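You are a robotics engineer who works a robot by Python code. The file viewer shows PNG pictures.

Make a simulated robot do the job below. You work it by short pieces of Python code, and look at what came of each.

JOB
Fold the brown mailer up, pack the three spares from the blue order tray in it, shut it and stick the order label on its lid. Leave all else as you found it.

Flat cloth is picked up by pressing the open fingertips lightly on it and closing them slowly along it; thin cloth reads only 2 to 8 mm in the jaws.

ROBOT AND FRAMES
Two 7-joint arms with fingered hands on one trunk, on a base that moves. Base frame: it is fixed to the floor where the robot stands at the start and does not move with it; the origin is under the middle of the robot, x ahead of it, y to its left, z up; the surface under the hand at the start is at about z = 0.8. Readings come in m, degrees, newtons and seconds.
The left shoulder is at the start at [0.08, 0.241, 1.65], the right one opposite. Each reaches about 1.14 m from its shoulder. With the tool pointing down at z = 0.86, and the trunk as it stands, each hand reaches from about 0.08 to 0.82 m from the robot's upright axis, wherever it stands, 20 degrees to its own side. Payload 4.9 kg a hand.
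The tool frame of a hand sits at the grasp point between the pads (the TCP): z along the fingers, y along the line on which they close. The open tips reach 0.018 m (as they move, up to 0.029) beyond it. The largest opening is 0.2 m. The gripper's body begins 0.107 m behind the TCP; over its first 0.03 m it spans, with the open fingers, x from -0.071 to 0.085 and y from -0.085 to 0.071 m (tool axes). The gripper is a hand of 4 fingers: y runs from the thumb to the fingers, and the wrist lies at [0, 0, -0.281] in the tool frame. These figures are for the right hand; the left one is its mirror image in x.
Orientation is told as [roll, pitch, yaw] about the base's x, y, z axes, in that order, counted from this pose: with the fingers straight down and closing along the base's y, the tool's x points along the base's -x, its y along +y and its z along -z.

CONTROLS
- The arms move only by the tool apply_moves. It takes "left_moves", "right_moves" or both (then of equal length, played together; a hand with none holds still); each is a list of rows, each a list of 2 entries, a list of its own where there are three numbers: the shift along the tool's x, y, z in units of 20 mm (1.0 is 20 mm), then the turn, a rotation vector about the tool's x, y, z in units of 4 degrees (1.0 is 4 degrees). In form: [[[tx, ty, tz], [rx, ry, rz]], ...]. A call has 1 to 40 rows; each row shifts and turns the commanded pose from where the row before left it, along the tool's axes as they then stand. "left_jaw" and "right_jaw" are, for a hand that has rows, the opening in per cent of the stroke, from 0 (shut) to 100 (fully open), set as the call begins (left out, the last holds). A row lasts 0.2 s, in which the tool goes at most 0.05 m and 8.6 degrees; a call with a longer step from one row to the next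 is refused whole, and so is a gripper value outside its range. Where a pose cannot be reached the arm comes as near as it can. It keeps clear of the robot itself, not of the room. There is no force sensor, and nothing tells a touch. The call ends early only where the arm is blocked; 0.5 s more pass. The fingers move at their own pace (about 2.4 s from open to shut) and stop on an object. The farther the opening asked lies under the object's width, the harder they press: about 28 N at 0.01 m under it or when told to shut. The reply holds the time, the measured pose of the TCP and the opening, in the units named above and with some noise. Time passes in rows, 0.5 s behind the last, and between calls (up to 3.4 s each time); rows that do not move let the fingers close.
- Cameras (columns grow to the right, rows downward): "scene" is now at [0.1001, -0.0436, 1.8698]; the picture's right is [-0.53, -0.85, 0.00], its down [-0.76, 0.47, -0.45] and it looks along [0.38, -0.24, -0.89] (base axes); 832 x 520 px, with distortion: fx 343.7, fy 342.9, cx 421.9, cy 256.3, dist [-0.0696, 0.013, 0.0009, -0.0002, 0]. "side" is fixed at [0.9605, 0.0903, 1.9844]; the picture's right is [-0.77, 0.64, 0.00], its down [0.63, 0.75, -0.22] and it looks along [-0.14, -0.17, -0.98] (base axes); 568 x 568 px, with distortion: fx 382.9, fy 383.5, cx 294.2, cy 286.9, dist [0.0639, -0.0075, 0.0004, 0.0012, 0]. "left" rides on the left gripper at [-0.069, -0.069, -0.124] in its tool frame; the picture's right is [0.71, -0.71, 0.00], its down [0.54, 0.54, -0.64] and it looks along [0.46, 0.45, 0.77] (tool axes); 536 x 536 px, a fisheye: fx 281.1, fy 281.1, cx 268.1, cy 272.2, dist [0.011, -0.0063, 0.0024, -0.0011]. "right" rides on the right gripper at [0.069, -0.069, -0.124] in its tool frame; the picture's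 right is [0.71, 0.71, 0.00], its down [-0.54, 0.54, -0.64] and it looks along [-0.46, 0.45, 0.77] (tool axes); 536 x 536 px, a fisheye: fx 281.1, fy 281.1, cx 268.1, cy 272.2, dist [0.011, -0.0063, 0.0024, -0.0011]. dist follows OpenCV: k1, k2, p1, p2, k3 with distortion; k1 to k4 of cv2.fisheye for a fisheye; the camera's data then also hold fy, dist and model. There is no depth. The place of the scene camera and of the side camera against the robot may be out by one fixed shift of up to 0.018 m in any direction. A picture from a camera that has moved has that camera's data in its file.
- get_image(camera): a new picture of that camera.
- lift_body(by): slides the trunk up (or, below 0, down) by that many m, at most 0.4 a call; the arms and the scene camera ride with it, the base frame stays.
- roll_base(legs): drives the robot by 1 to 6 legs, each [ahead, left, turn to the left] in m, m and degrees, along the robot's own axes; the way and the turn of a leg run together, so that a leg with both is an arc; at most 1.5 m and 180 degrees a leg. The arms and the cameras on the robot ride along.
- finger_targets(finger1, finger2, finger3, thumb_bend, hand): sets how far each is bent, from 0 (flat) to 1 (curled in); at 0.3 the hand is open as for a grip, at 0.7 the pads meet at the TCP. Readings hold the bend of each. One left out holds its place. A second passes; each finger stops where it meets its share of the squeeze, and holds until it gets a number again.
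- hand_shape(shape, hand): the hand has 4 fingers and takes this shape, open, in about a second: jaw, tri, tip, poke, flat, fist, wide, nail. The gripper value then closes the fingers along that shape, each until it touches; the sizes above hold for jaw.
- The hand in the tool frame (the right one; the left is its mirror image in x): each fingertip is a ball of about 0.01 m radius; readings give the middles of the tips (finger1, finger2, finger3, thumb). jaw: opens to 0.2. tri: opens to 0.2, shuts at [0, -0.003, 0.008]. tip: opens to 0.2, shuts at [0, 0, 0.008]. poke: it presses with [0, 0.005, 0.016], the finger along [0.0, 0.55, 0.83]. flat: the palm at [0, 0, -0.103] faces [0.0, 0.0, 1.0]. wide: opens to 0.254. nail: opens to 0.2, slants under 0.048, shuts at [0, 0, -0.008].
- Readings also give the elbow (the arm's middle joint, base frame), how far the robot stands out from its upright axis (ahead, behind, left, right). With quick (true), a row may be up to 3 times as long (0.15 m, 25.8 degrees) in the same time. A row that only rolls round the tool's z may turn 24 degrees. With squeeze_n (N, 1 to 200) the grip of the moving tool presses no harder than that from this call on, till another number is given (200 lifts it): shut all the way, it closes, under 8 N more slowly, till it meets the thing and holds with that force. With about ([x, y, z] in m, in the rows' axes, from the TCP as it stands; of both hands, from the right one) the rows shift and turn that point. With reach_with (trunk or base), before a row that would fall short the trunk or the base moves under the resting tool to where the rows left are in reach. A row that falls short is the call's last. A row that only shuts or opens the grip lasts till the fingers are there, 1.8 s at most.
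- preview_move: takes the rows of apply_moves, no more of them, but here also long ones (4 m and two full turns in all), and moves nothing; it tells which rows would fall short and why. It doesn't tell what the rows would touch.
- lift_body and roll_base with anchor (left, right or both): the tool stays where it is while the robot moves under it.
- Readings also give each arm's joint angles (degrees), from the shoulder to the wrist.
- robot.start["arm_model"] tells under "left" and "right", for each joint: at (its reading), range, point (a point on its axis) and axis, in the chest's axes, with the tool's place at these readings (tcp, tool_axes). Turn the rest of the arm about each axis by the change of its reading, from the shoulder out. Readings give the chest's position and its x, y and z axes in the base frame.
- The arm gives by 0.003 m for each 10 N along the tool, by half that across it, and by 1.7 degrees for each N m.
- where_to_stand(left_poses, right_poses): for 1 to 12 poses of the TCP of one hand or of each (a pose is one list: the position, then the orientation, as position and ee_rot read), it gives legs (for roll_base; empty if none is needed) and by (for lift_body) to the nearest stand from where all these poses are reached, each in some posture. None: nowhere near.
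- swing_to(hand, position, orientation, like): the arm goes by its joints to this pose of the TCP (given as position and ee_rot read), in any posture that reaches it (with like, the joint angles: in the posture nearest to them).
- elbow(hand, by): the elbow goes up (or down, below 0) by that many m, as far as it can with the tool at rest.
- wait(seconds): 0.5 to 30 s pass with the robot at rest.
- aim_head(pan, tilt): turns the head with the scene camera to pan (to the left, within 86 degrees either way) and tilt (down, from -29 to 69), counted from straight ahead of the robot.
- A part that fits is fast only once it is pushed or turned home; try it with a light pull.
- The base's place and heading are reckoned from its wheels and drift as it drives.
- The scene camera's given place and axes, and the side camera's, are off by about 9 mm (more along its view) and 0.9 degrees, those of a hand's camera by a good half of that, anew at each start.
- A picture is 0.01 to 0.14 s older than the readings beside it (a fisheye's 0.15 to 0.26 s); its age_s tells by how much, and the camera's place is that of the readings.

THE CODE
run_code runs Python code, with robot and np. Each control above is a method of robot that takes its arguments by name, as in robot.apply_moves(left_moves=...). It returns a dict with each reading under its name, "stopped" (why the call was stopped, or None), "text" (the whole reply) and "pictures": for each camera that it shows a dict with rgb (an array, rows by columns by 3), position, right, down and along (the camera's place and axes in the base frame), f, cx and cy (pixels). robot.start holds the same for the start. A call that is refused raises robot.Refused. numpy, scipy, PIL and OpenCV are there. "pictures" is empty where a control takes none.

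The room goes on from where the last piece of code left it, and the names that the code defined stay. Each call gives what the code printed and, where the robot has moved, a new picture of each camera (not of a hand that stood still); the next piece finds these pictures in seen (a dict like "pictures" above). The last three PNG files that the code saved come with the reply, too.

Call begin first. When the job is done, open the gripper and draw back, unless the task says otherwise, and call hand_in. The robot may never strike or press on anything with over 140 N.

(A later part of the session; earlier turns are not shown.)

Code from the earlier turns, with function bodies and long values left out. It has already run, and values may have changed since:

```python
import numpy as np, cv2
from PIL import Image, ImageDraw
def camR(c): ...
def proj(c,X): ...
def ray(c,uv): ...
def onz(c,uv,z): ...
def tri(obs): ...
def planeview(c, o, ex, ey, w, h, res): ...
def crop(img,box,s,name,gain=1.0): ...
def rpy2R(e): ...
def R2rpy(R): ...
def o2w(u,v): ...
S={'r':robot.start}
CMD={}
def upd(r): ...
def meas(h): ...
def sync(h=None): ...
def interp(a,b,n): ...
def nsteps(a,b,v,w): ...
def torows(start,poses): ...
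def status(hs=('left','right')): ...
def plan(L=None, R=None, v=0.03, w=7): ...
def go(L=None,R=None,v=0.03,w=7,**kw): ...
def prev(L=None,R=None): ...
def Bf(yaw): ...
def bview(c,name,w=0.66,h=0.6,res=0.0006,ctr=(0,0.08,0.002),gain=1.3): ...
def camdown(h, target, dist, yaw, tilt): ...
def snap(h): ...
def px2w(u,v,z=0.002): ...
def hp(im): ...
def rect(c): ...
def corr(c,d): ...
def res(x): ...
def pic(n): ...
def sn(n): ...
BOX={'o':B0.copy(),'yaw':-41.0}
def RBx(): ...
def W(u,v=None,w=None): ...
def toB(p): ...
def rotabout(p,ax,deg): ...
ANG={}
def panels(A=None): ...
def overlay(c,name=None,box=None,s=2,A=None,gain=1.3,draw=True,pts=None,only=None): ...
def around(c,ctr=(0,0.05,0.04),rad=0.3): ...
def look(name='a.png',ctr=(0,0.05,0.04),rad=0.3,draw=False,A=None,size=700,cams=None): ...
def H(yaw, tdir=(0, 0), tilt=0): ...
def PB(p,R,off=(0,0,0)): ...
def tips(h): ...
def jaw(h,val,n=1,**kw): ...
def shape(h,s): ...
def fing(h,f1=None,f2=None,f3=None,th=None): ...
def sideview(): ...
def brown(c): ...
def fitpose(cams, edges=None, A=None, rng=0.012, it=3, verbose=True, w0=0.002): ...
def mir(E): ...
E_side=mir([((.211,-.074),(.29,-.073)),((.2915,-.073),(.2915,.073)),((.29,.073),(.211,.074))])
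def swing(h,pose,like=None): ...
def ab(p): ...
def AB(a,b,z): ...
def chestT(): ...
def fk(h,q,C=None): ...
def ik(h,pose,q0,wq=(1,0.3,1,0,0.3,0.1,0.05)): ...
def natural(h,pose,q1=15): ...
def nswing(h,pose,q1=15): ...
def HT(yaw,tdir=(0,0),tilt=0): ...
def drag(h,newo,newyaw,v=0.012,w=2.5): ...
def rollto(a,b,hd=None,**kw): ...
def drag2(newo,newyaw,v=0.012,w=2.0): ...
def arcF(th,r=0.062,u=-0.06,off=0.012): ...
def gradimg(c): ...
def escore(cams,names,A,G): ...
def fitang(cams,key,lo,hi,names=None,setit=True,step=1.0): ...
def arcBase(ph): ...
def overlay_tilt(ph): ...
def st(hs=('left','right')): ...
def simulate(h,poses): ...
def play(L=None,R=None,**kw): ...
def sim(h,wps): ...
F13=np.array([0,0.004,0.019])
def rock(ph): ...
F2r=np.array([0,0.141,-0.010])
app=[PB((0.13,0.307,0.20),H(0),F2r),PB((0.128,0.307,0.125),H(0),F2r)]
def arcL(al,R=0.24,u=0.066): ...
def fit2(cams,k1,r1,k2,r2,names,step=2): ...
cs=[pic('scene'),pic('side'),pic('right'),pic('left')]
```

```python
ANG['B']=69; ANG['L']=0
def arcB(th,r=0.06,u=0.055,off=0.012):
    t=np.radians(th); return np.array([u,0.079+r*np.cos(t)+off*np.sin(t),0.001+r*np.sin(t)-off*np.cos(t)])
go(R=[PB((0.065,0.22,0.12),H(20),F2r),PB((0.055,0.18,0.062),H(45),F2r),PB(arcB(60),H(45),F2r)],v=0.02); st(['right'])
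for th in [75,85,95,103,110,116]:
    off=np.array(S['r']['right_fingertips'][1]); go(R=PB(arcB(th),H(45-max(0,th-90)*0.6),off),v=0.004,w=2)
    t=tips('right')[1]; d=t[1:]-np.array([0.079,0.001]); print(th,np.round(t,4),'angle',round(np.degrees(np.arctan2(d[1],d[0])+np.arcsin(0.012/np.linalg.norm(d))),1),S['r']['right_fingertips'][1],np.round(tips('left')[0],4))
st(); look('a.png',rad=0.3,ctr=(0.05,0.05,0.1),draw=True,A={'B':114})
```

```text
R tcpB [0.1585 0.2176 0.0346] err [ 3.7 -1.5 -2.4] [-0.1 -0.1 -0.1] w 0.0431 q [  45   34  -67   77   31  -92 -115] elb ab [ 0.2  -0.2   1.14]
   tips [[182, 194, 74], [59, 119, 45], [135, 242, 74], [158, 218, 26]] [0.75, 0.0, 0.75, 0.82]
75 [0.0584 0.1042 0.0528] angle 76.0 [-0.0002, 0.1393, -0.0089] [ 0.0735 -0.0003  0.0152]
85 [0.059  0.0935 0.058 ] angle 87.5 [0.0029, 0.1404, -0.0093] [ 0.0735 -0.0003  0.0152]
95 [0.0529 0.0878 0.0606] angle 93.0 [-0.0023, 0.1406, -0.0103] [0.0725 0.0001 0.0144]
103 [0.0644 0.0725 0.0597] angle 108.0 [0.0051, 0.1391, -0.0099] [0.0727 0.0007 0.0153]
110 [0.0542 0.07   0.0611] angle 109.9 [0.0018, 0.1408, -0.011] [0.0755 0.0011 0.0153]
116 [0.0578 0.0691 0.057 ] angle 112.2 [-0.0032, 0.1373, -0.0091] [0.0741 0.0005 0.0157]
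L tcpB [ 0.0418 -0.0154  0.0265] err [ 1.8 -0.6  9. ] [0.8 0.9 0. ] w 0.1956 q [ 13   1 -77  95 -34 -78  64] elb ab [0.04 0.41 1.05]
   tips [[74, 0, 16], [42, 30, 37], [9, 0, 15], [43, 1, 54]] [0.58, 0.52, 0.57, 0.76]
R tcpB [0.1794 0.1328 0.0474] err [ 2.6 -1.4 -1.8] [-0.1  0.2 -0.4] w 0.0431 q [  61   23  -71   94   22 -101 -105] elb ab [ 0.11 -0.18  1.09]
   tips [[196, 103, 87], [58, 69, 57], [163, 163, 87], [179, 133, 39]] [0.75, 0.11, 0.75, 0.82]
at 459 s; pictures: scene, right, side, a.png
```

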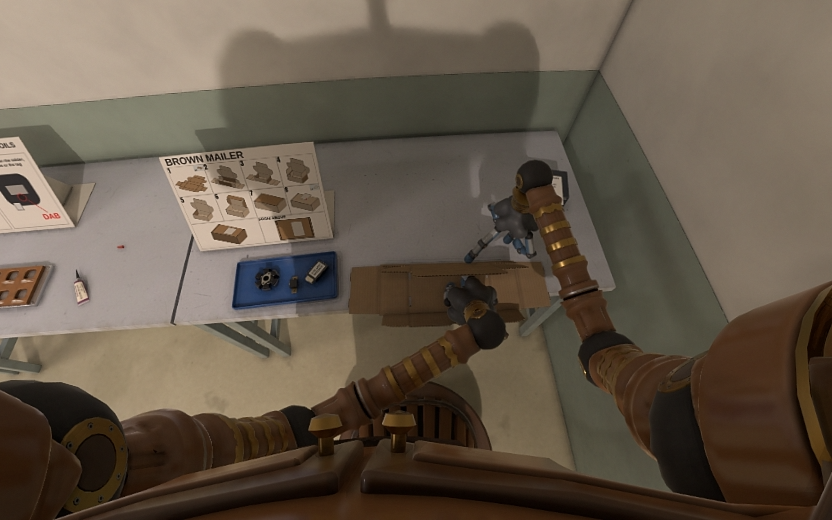

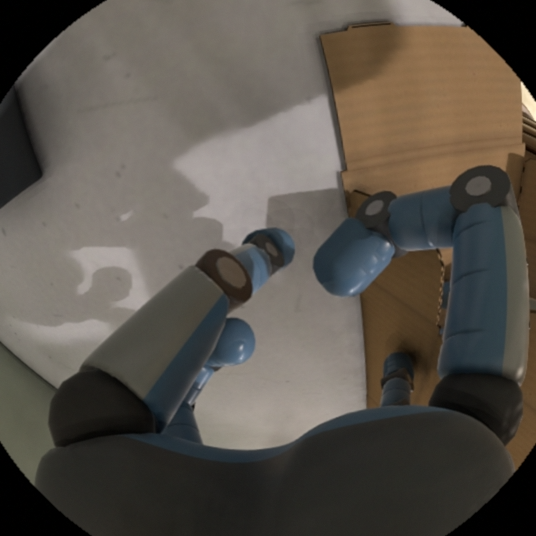

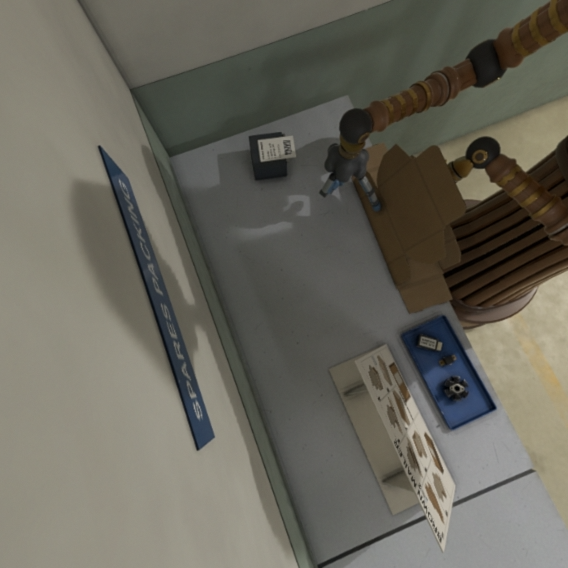

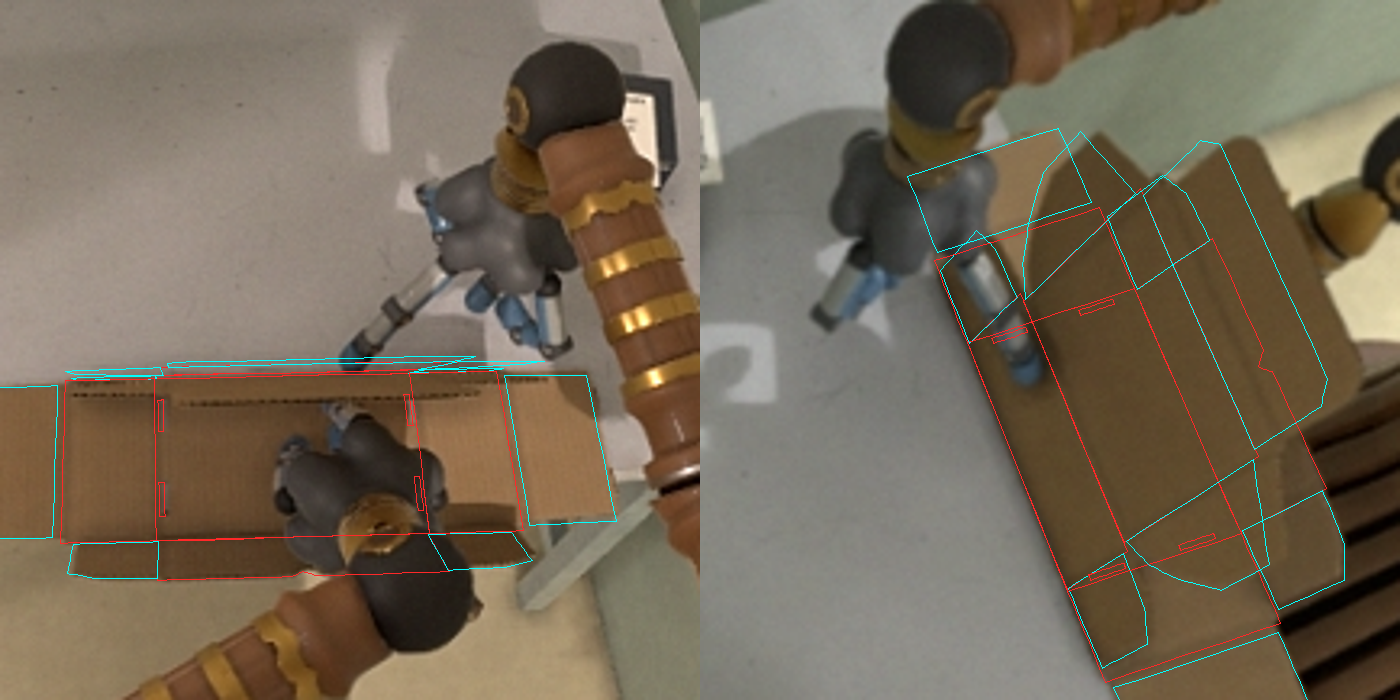

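```python
TOPN=['T','Dr','Dl']
fitang([pic('side')],'B',105,135,TOPN)
go(R=(CMD['right'][0]+RBx()@np.array([0,-0.004,-0.002]),CMD['right'][1]),v=0.003)
fitang([pic('side')],'B',105,135,TOPN); look('a.png',rad=0.3,ctr=(0.05,0.05,0.1),draw=True); keepR=CMD['right']
go(R=[PB(arcB(100),H(40),F2r),PB(arcB(70),H(45),F2r)],v=0.008)
fitang([pic('scene')],'B',70,100,TOPN);fitang([pic('side')],'B',76,100,TOPN); look('b.png',rad=0.3,ctr=(0.05,0.05,0.1),draw=True)
```

```text
B [(120.0, 133.4), (106.0, 12.6)] med 29.1
B [(123.0, 143.7), (105.0, 17.9)] med 27.2
B [(87.0, 166.8), (70.0, 68.5)] med 37.6
B [(87.0, 127.4), (76.0, 63.8), (95.0, 33.4)] med 29.8
at 463 s; pictures: scene, right, side, a.png, b.png
```

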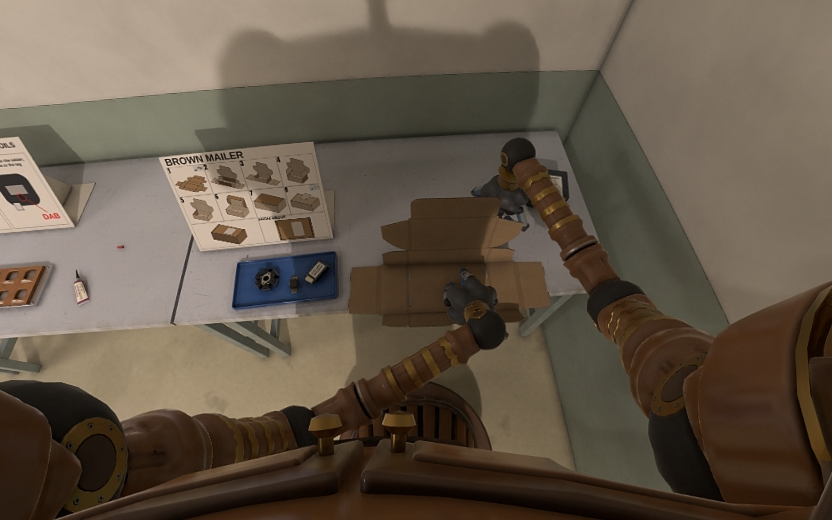

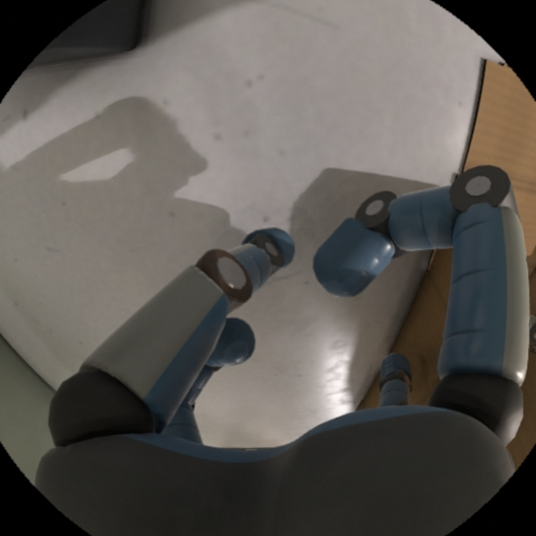

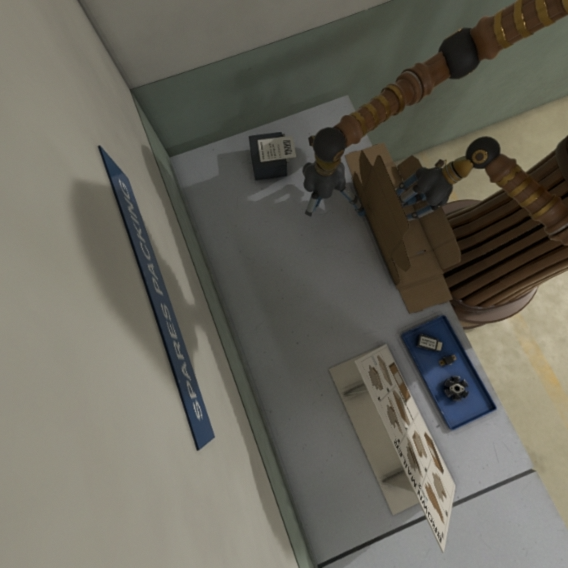

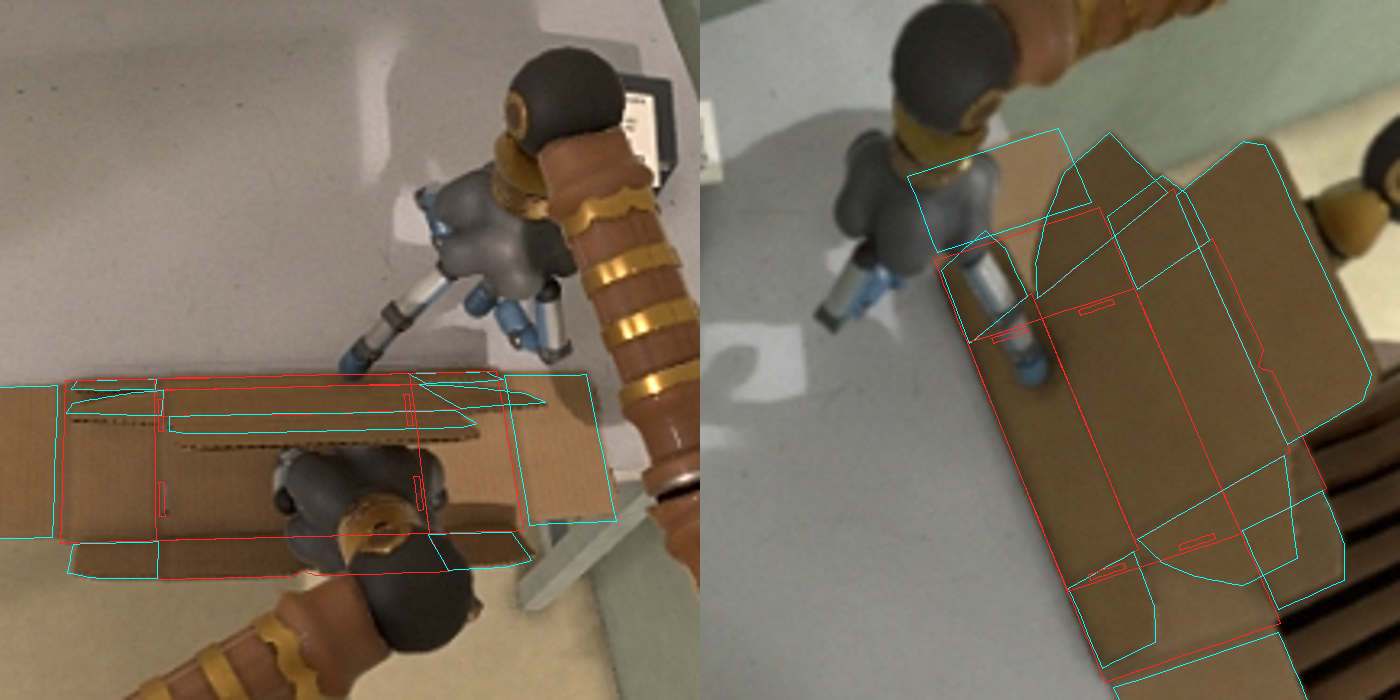

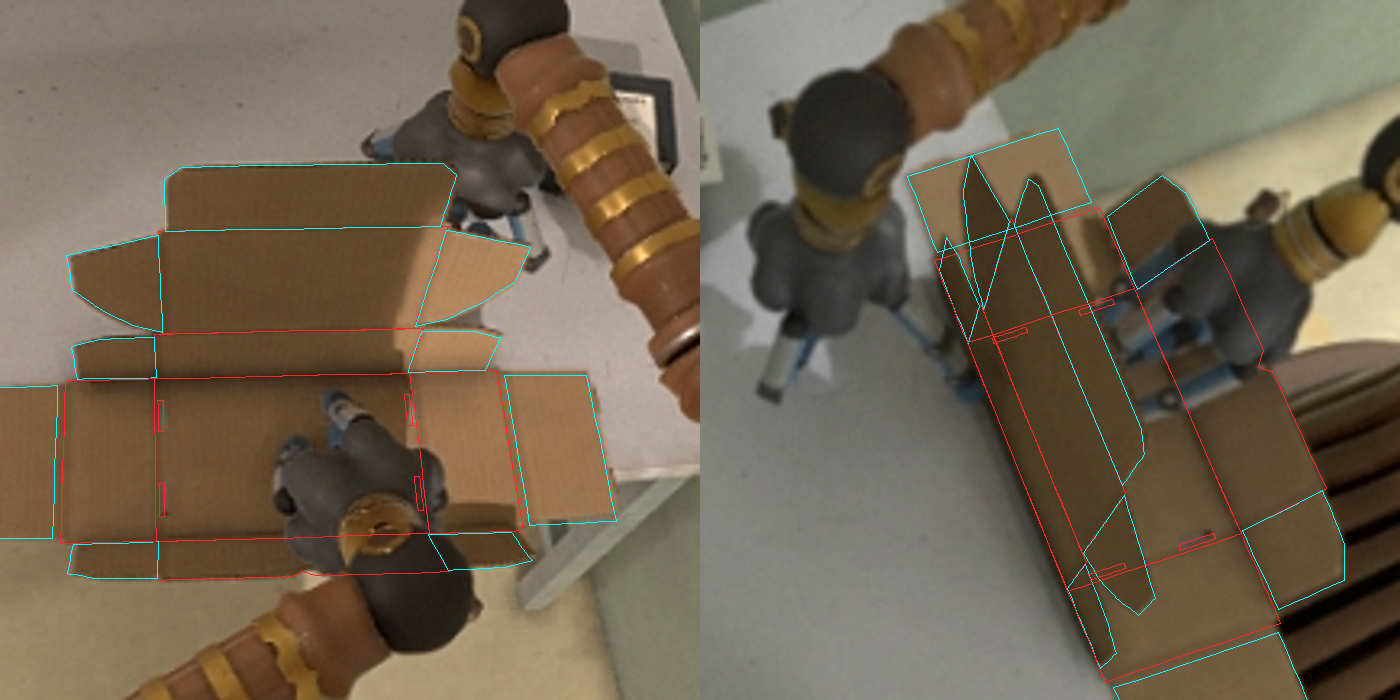

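```python
ANG['B']=87
play(L=[PB((0.04,0.0,0.005+0.004*(36-t)/36),H(-90,(0,1),max(t,0.01)),F13) for t in range(36,-1,-3)])
Rv=H(-90)
go(L=[PB((0.04,0.0,0.03),Rv,F13),PB((-0.01,0.005,0.03),Rv,F13)],v=0.012)
go(L=PB((-0.01,0.005,0.006),Rv,F13),v=0.005); st(['left'])
def arcE(th,s=1,f=1,r=0.055,h=0.042,off=0.012):
    # ear at side s (1 right), wall f (1 back, -1 front)
    t=np.radians(th); return np.array([s*(0.1185+r*np.cos(t)+off*np.sin(t)),f*(0.081-r*np.sin(t)+off*np.cos(t)),h])
go(R=[PB((0.10,0.125,0.05),H(15),F2r),PB((0.165,0.112,0.045),H(0),F2r)],v=0.015); st(['right'])
cs=[pic('scene'),pic('side'),pic('left'),pic('right')]
keep=dict(BOX); fitpose(cs[2:],E_side,rng=0.008,it=2); print(keep); BOX.update(keep)
fitang(cs[:2],'F',50,80,['F','eFl','eFr'])
Image.fromarray(np.hstack([overlay(cs[2],s=1.4),overlay(cs[3],s=1.4)])).save('b.png'); look('a.png',rad=0.3,ctr=(0.05,0.05,0.1),draw=True)
```

```text
L tcpB [-0.01    0.0019  0.0323] err [0.  0.9 7.3] [ 1.4 -0.3  0.2] w 0.1956 q [  8  18 -63  92  15 -99  56] elb ab [0.17 0.43 1.08]
   tips [[21, 7, 14], [-11, 39, 13], [-34, 5, 14], [-10, 29, 44]] [0.58, 0.55, 0.59, 0.77]
R tcpB [0.3085 0.1117 0.0323] err [ 2.5 -0.3 -2.7] [-0.2 -0.2  0.1] w 0.0431 q [  69   20  -63   91   18 -100  -94] elb ab [ 0.08 -0.18  1.09]
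   tips [[308, 78, 72], [169, 112, 42], [308, 146, 72], [309, 112, 24]] [0.75, 0.03, 0.75, 0.82]
15 [1.8 0.2] 0.72 res 0.24
17 [0.2 0.1] 0.01 res 0.38
{'o': array([ 0.39948976, -0.06190629,  0.8       ]), 'yaw': np.float64(-20.716561379373307)}
{'o': array([ 0.39994892, -0.05995428,  0.8       ]), 'yaw': np.float64(-21.4521185528686)}
F [(55.0, 233.9), (71.0, 148.6)] med 146.8
at 473 s; pictures: scene, right, left, side, b.png, a.png
```

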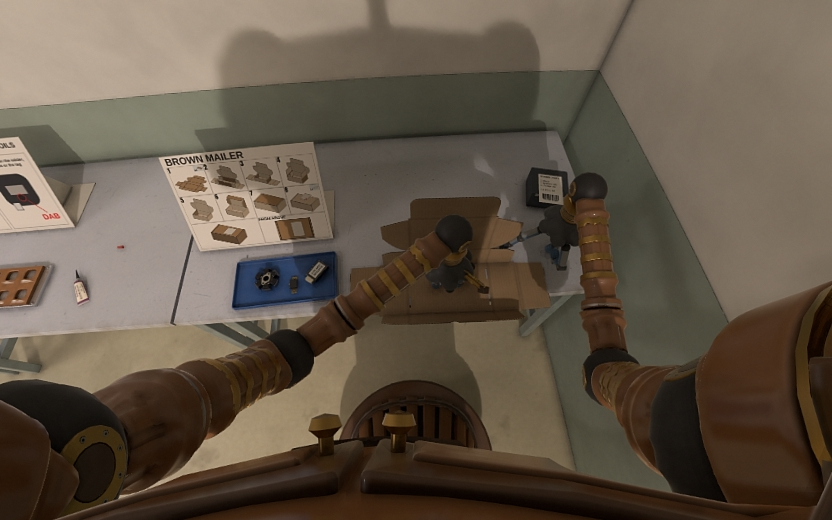

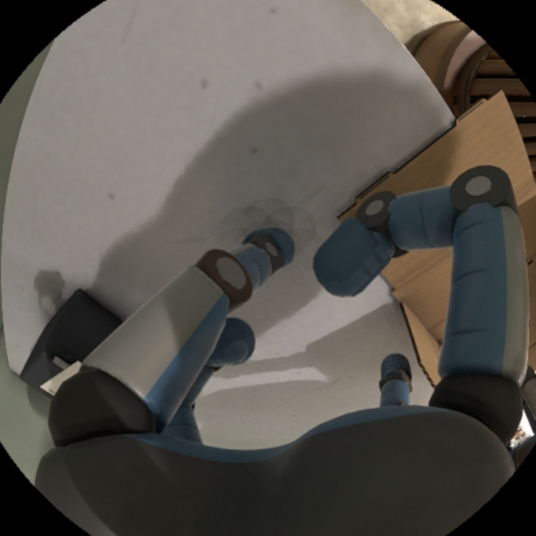

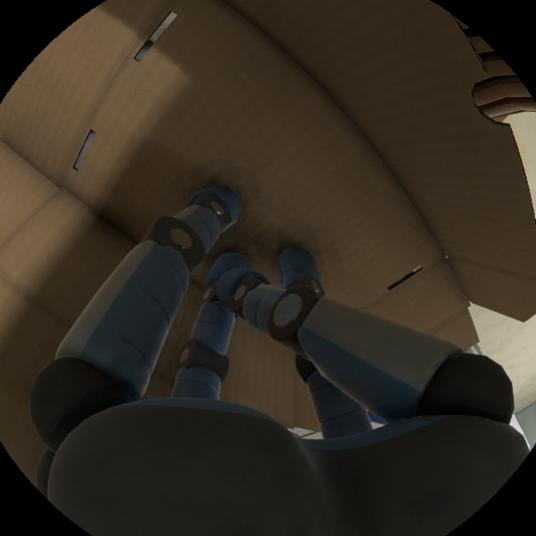

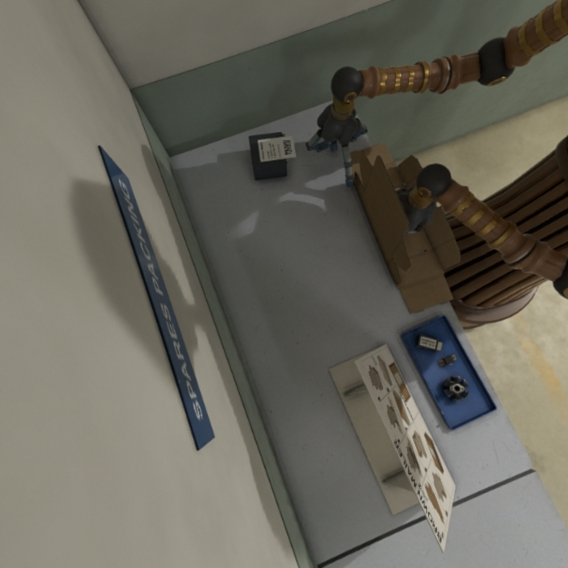

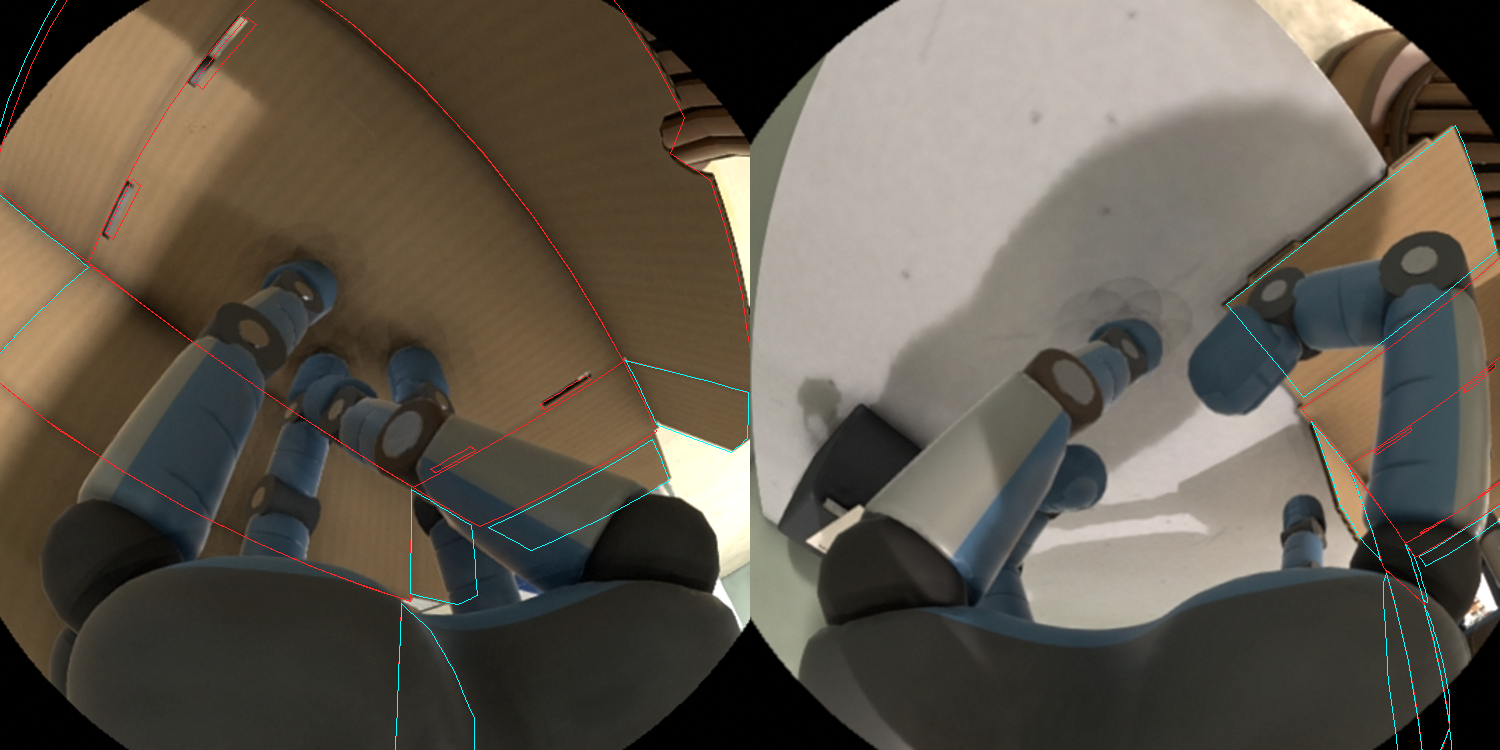

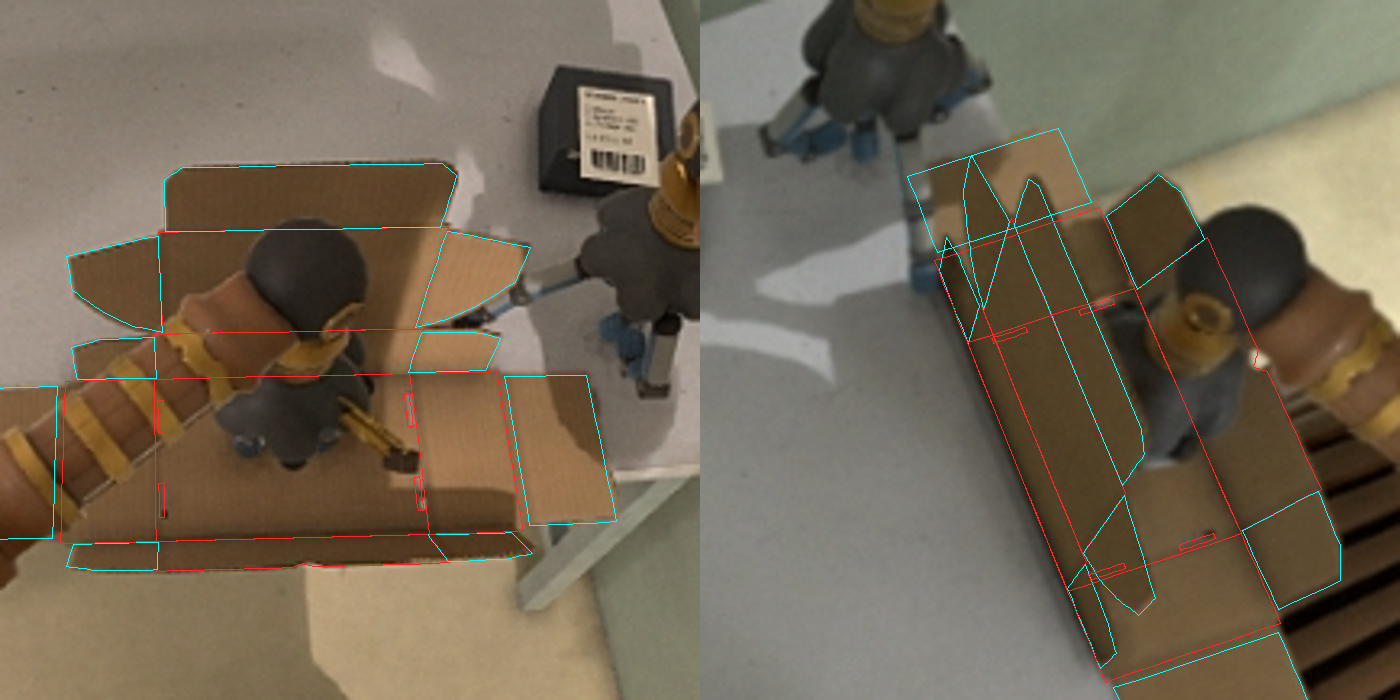

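```python
BOX['o']=W(0.002,0,0)
Re=H(0)
play(R=[PB(arcE(t,h=0.045),Re,F2r) for t in range(-10,121,5)]); st()
cs=[pic('scene'),pic('side'),pic('left'),pic('right')]; fitang(cs,'eBr',95,140); ims=[overlay(cs[2],s=1.4),overlay(cs[3],s=1.4)]
play(R=[PB(arcE(t,h=0.045),Re,F2r) for t in range(112,63,-8)]); 
cs=[pic('scene'),pic('side'),pic('left'),pic('right')]; fitang(cs,'eBr',60,110); fitang(cs[:2],'B',76,100,TOPN)
Image.fromarray(np.hstack(ims)).save('b.png'); look('a.png',rad=0.2,ctr=(0.1,0.02,0.05),draw=True)
```

```text
L tcpB [-0.0109  0.0023  0.0321] err [1.1 1.3 7.1] [ 0.7 -0.8  0.4] w 0.1956 q [  8  18 -62  92  16 -99  56] elb ab [0.17 0.43 1.08]
   tips [[21, 9, 15], [-12, 34, 13], [-35, 5, 14], [-11, 29, 42]] [0.57, 0.58, 0.59, 0.76]
R tcpB [0.2449 0.0263 0.0333] err [ 2.5 -1.1 -1.7] [-0.3 -0.1  0.3] w 0.0431 q [  84   -3  -65  106   -3 -105 -109] elb ab [ 0.03 -0.03  1.05]
   tips [[245, -7, 73], [109, 30, 41], [245, 60, 73], [245, 26, 25]] [0.75, 0.13, 0.75, 0.82]
eBr [(115.0, 77.7), (95.0, 66.9), (135.0, 55.0)] med 53.8
eBr [(78.0, 55.2), (89.0, 50.3), (69.0, 43.0)] med 43.0
B [(79.0, 260.1), (92.0, 78.2)] med 72.9
at 482 s; pictures: scene, right, left, side, b.png, a.png
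```

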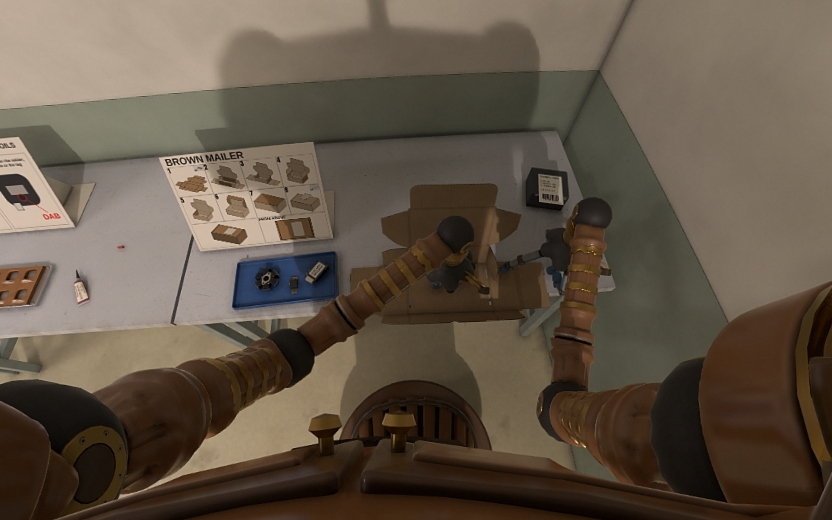

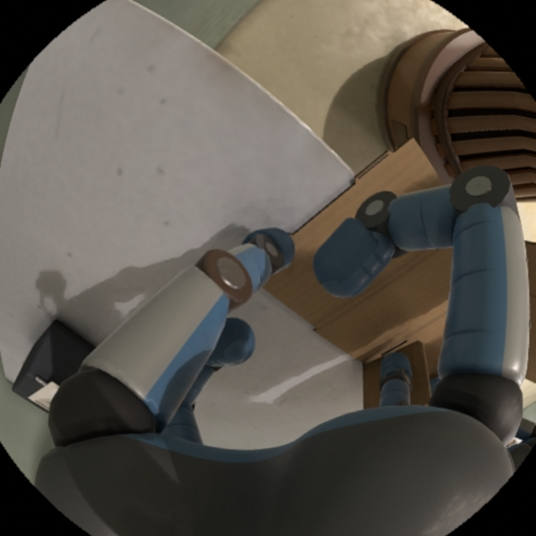

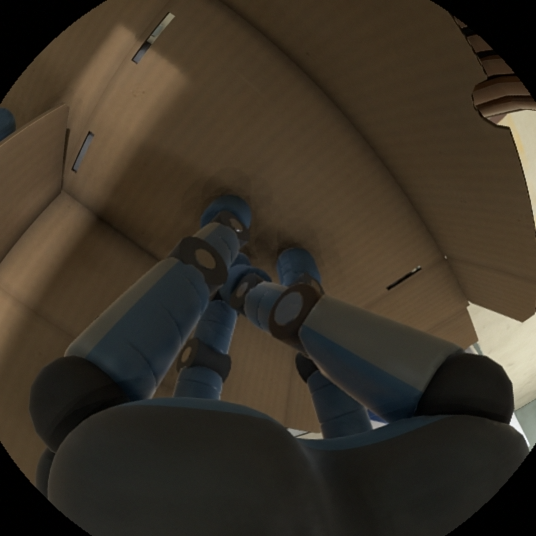

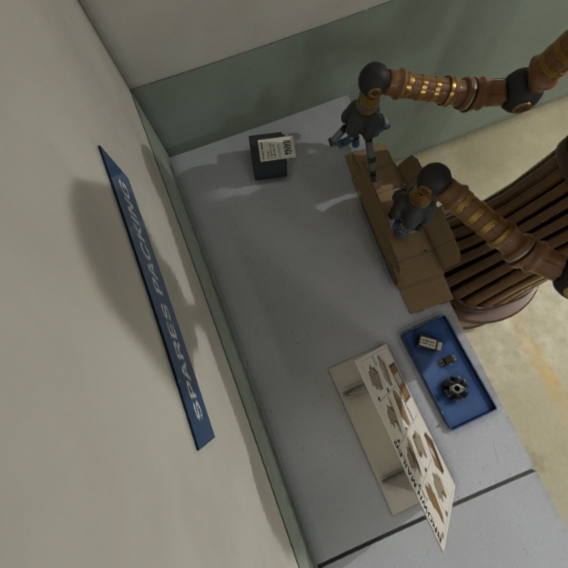

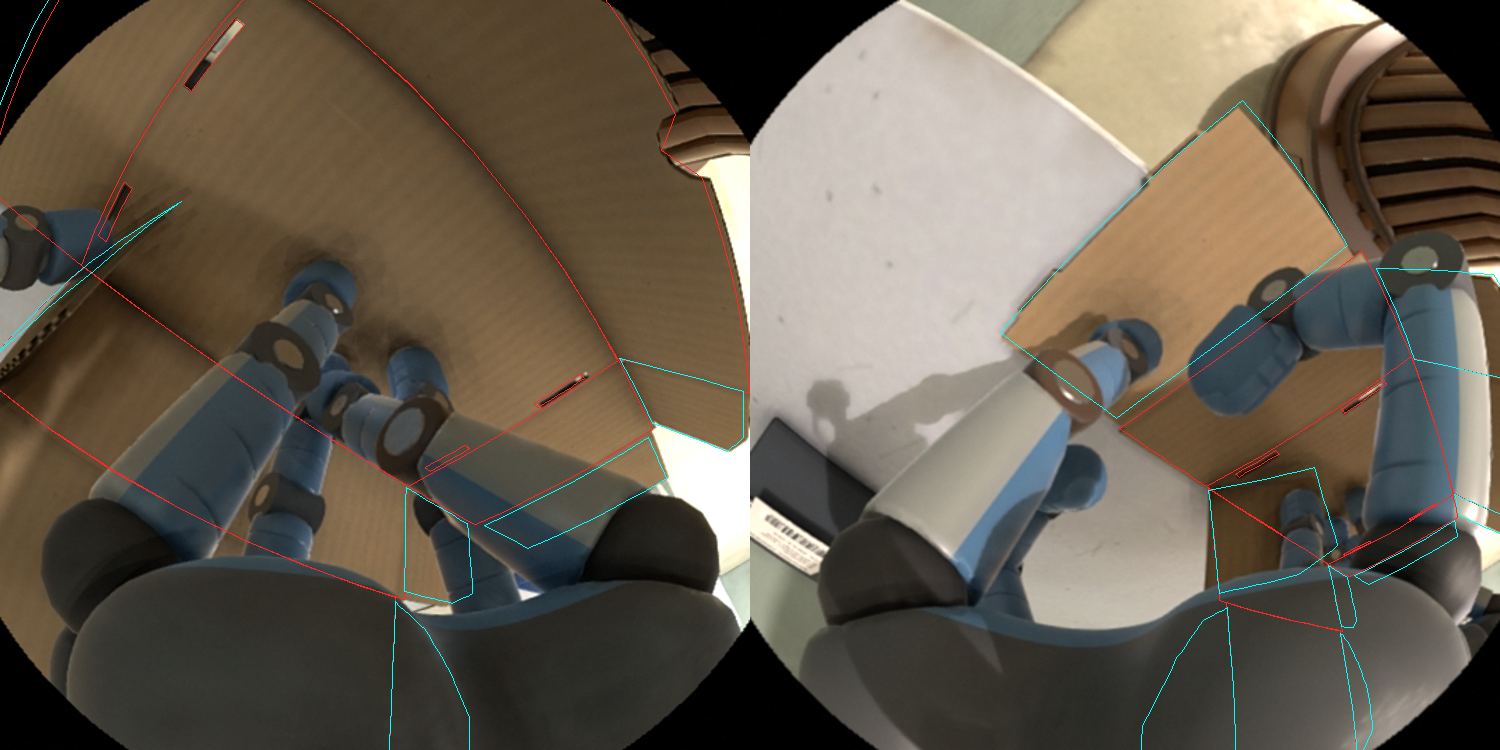

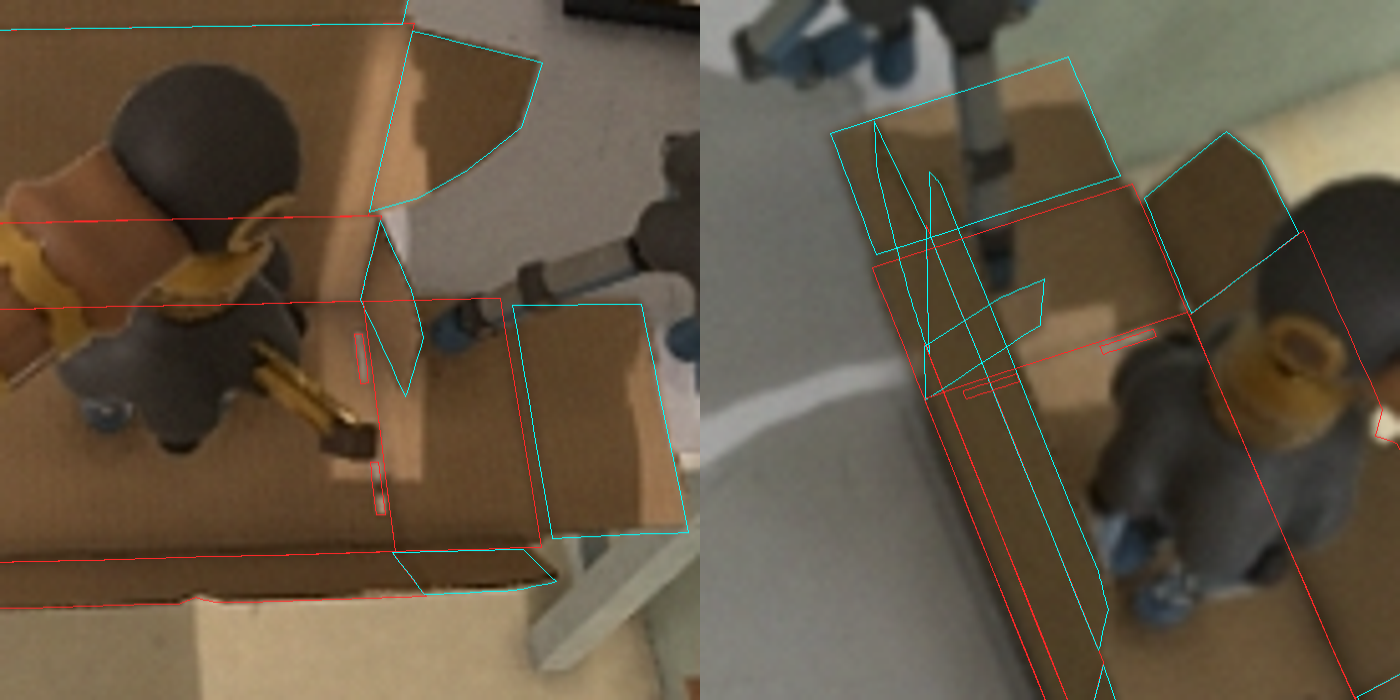

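```python
Re=H(0,(1,0),9)
def earpath(s,f,t0,t1,step=5,h=0.024,r0=0.046,r1=0.058):
    ts=np.linspace(t0,t1,int(abs(t1-t0)/step)+1)
    return [arcE(t,s,f,r=r0+(r1-r0)*np.clip((t-80)/50,0,1),h=h-0.003*np.clip((t-80)/50,0,1)) for t in ts]
go(R=PB(arcE(55,h=0.025,r=0.046),Re,F2r),v=0.008,w=3)
play(R=[PB(p,Re,F2r) for p in earpath(1,1,60,131,4)]); st(['right'])
cs=[pic('scene'),pic('side'),pic('left'),pic('right')]; fitang(cs[:2],'B',70,100,TOPN); fitang(cs,'eBr',105,140); ims=[overlay(cs[2],s=1.4)]
play(R=[PB(p,Re,F2r) for p in earpath(1,1,125,65,8)]); 
cs=[pic('scene'),pic('side'),pic('left'),pic('right')]; fitang(cs[:2],'B',70,100,TOPN); fitang(cs,'eBr',70,110); ims.append(overlay(cs[2],s=1.4))
Image.fromarray(np.hstack(ims)).save('b.png'); look('a.png',rad=0.2,ctr=(0.1,0.02,0.05),draw=True)
```

```text
R tcpB [0.233  0.0275 0.0293] err [ 2.6 -1.9 -3.9] [-0.3 -0.3  0.2] w 0.0431 q [  86   -8  -69  107  -17 -101 -110] elb ab [0.03 0.02 1.05]
   tips [[227, -6, 68], [91, 27, 17], [227, 62, 68], [234, 28, 21]] [0.75, 0.0, 0.75, 0.82]
B [(78.0, 279.9), (71.0, 269.5), (91.0, 87.7)] med 85.7
eBr [(129.0, 97.3), (111.0, 92.1)] med 77.8
B [(71.0, 297.2), (78.0, 275.0), (92.0, 85.7)] med 71.3
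eBr [(87.0, 97.6), (93.0, 91.5), (109.0, 81.8)] med 80.1
at 489 s; pictures: scene, right, side, b.png, a.png
```

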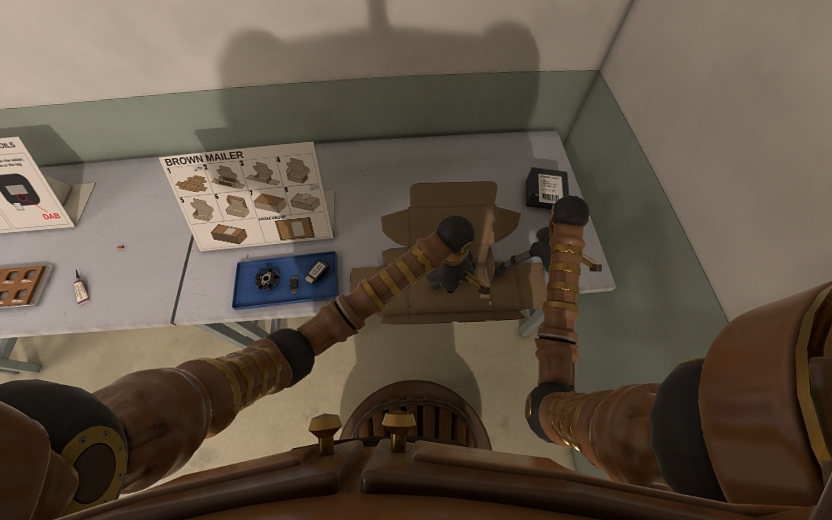

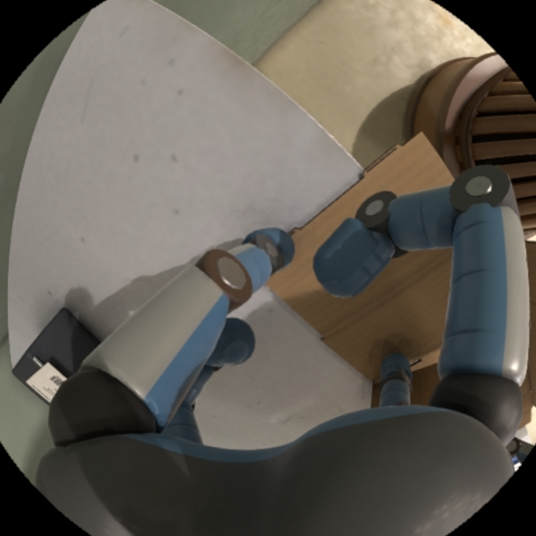

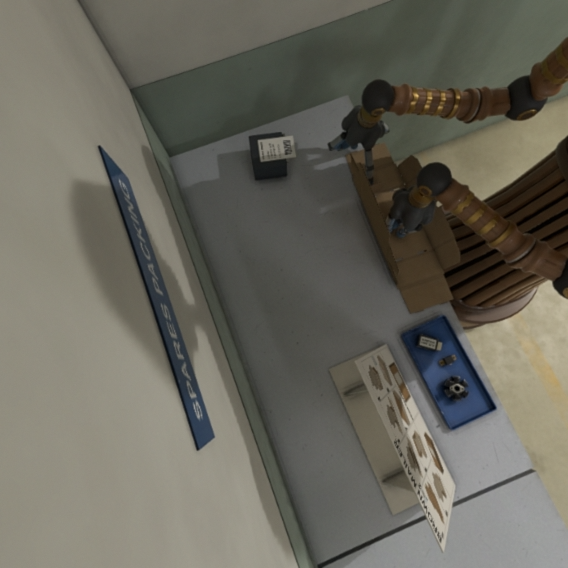

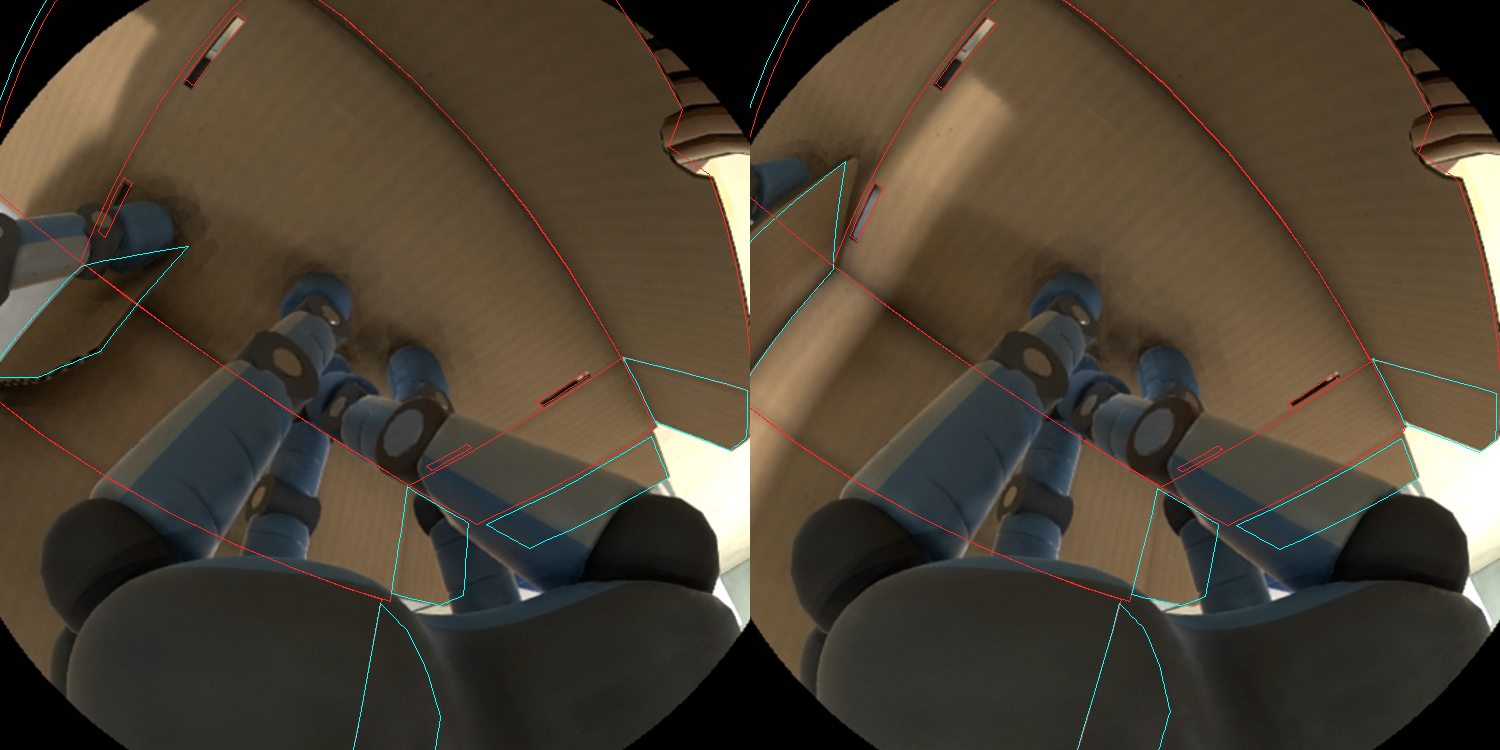

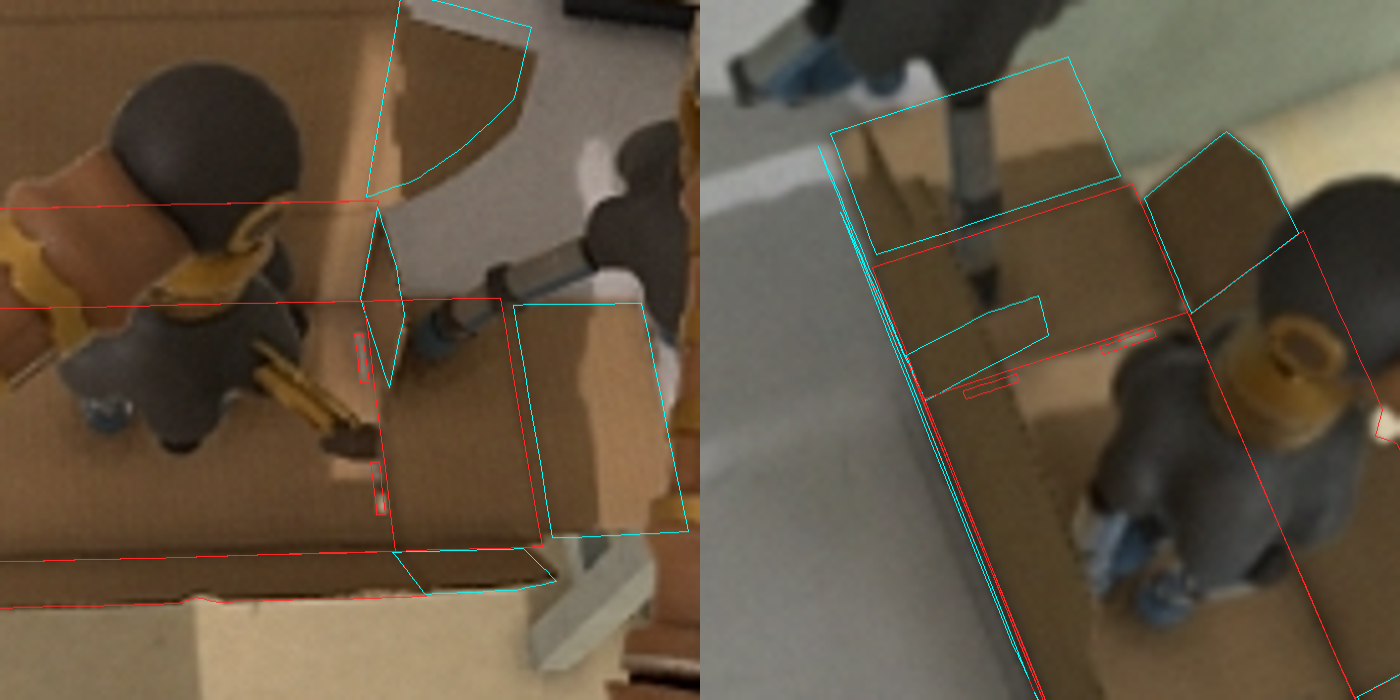

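```python
ANG.update(B=78,eBr=89)
go(R=[PB((0.19,0.02,0.05),Re,F2r),PB((0.19,0.0,0.13),H(0),F2r)],L=PB((-0.012,0.005,0.035),Rv,F13),v=0.02)
rollto(-0.19,0.21,anchor='both'); st()
cs=[pic('left'),pic('right'),pic('side')]
Image.fromarray(np.hstack([overlay(cs[0],s=1.4),overlay(cs[1],s=1.4)])).save('b.png')
sim('right',[PB((0.08,-0.17,0.13),H(-45),F2r),PB((0.03,-0.15,0.04),H(-45),F2r),PB((0.03,-0.06,0.06),H(-45),F2r)])
```

```text
base None [-0.1083, 0.2631, -20.0] [-0.1839232   0.21707777]
L tcpB [-0.0099  0.0025  0.0537] err [0. 0. 0.] [0. 0. 0.] w 0.0 q [  2  32 -57  79  26 -96  53] elb ab [0.16 0.41 1.13]
   tips [[14, 8, 37], [-10, 38, 35], [-34, 5, 36], [-10, 30, 64]] [0.59, 0.56, 0.59, 0.76]
R tcpB [0.3329 0.002  0.1182] err [0. 0. 0.] [0. 0. 0.] w 0.0431 q [  73   27  -67   99   26 -109  -89] elb ab [-0.03 -0.23  1.11]
   tips [[333, -32, 157], [194, 1, 128], [333, 36, 158], [333, 2, 110]] [0.75, 0.06, 0.75, 0.82]
[  79   21  -69  106   21 -112  -86] elb [-0.05 -0.2   1.08] wr [ 0.34 -0.25  1.2 ] 0.0
[  98    3  -78  117    3 -115  -90] elb [-0.08 -0.07  1.05] wr [ 0.28 -0.2   1.2 ] 0.0113
[  94  -23  -60  127  -22 -113 -106] elb [-0.06  0.12  1.08] wr [ 0.21 -0.16  1.2 ] 0.0
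[  87  -36  -47  135  -27 -107 -104] elb [-0.09  0.21  1.12] wr [ 0.15 -0.12  1.2 ] 0.0
[  84  -45  -41  135  -27  -97 -100] elb [-0.11  0.26  1.16] wr [ 0.12 -0.08  1.17] 0.0
[ 83 -47 -39 127 -27 -88 -96] elb [-0.12  0.27  1.17] wr [ 0.14 -0.05  1.11] 0.0
[ 88 -42 -50 123 -31 -92 -92] elb [-0.08  0.25  1.15] wr [ 0.2  -0.05  1.13] 0.0
[ 91 -40 -56 120 -32 -94 -90] elb [-0.06  0.24  1.14] wr [ 0.23 -0.06  1.13] 0.0
at 495 s; pictures: scene, right, left, side, b.png
```

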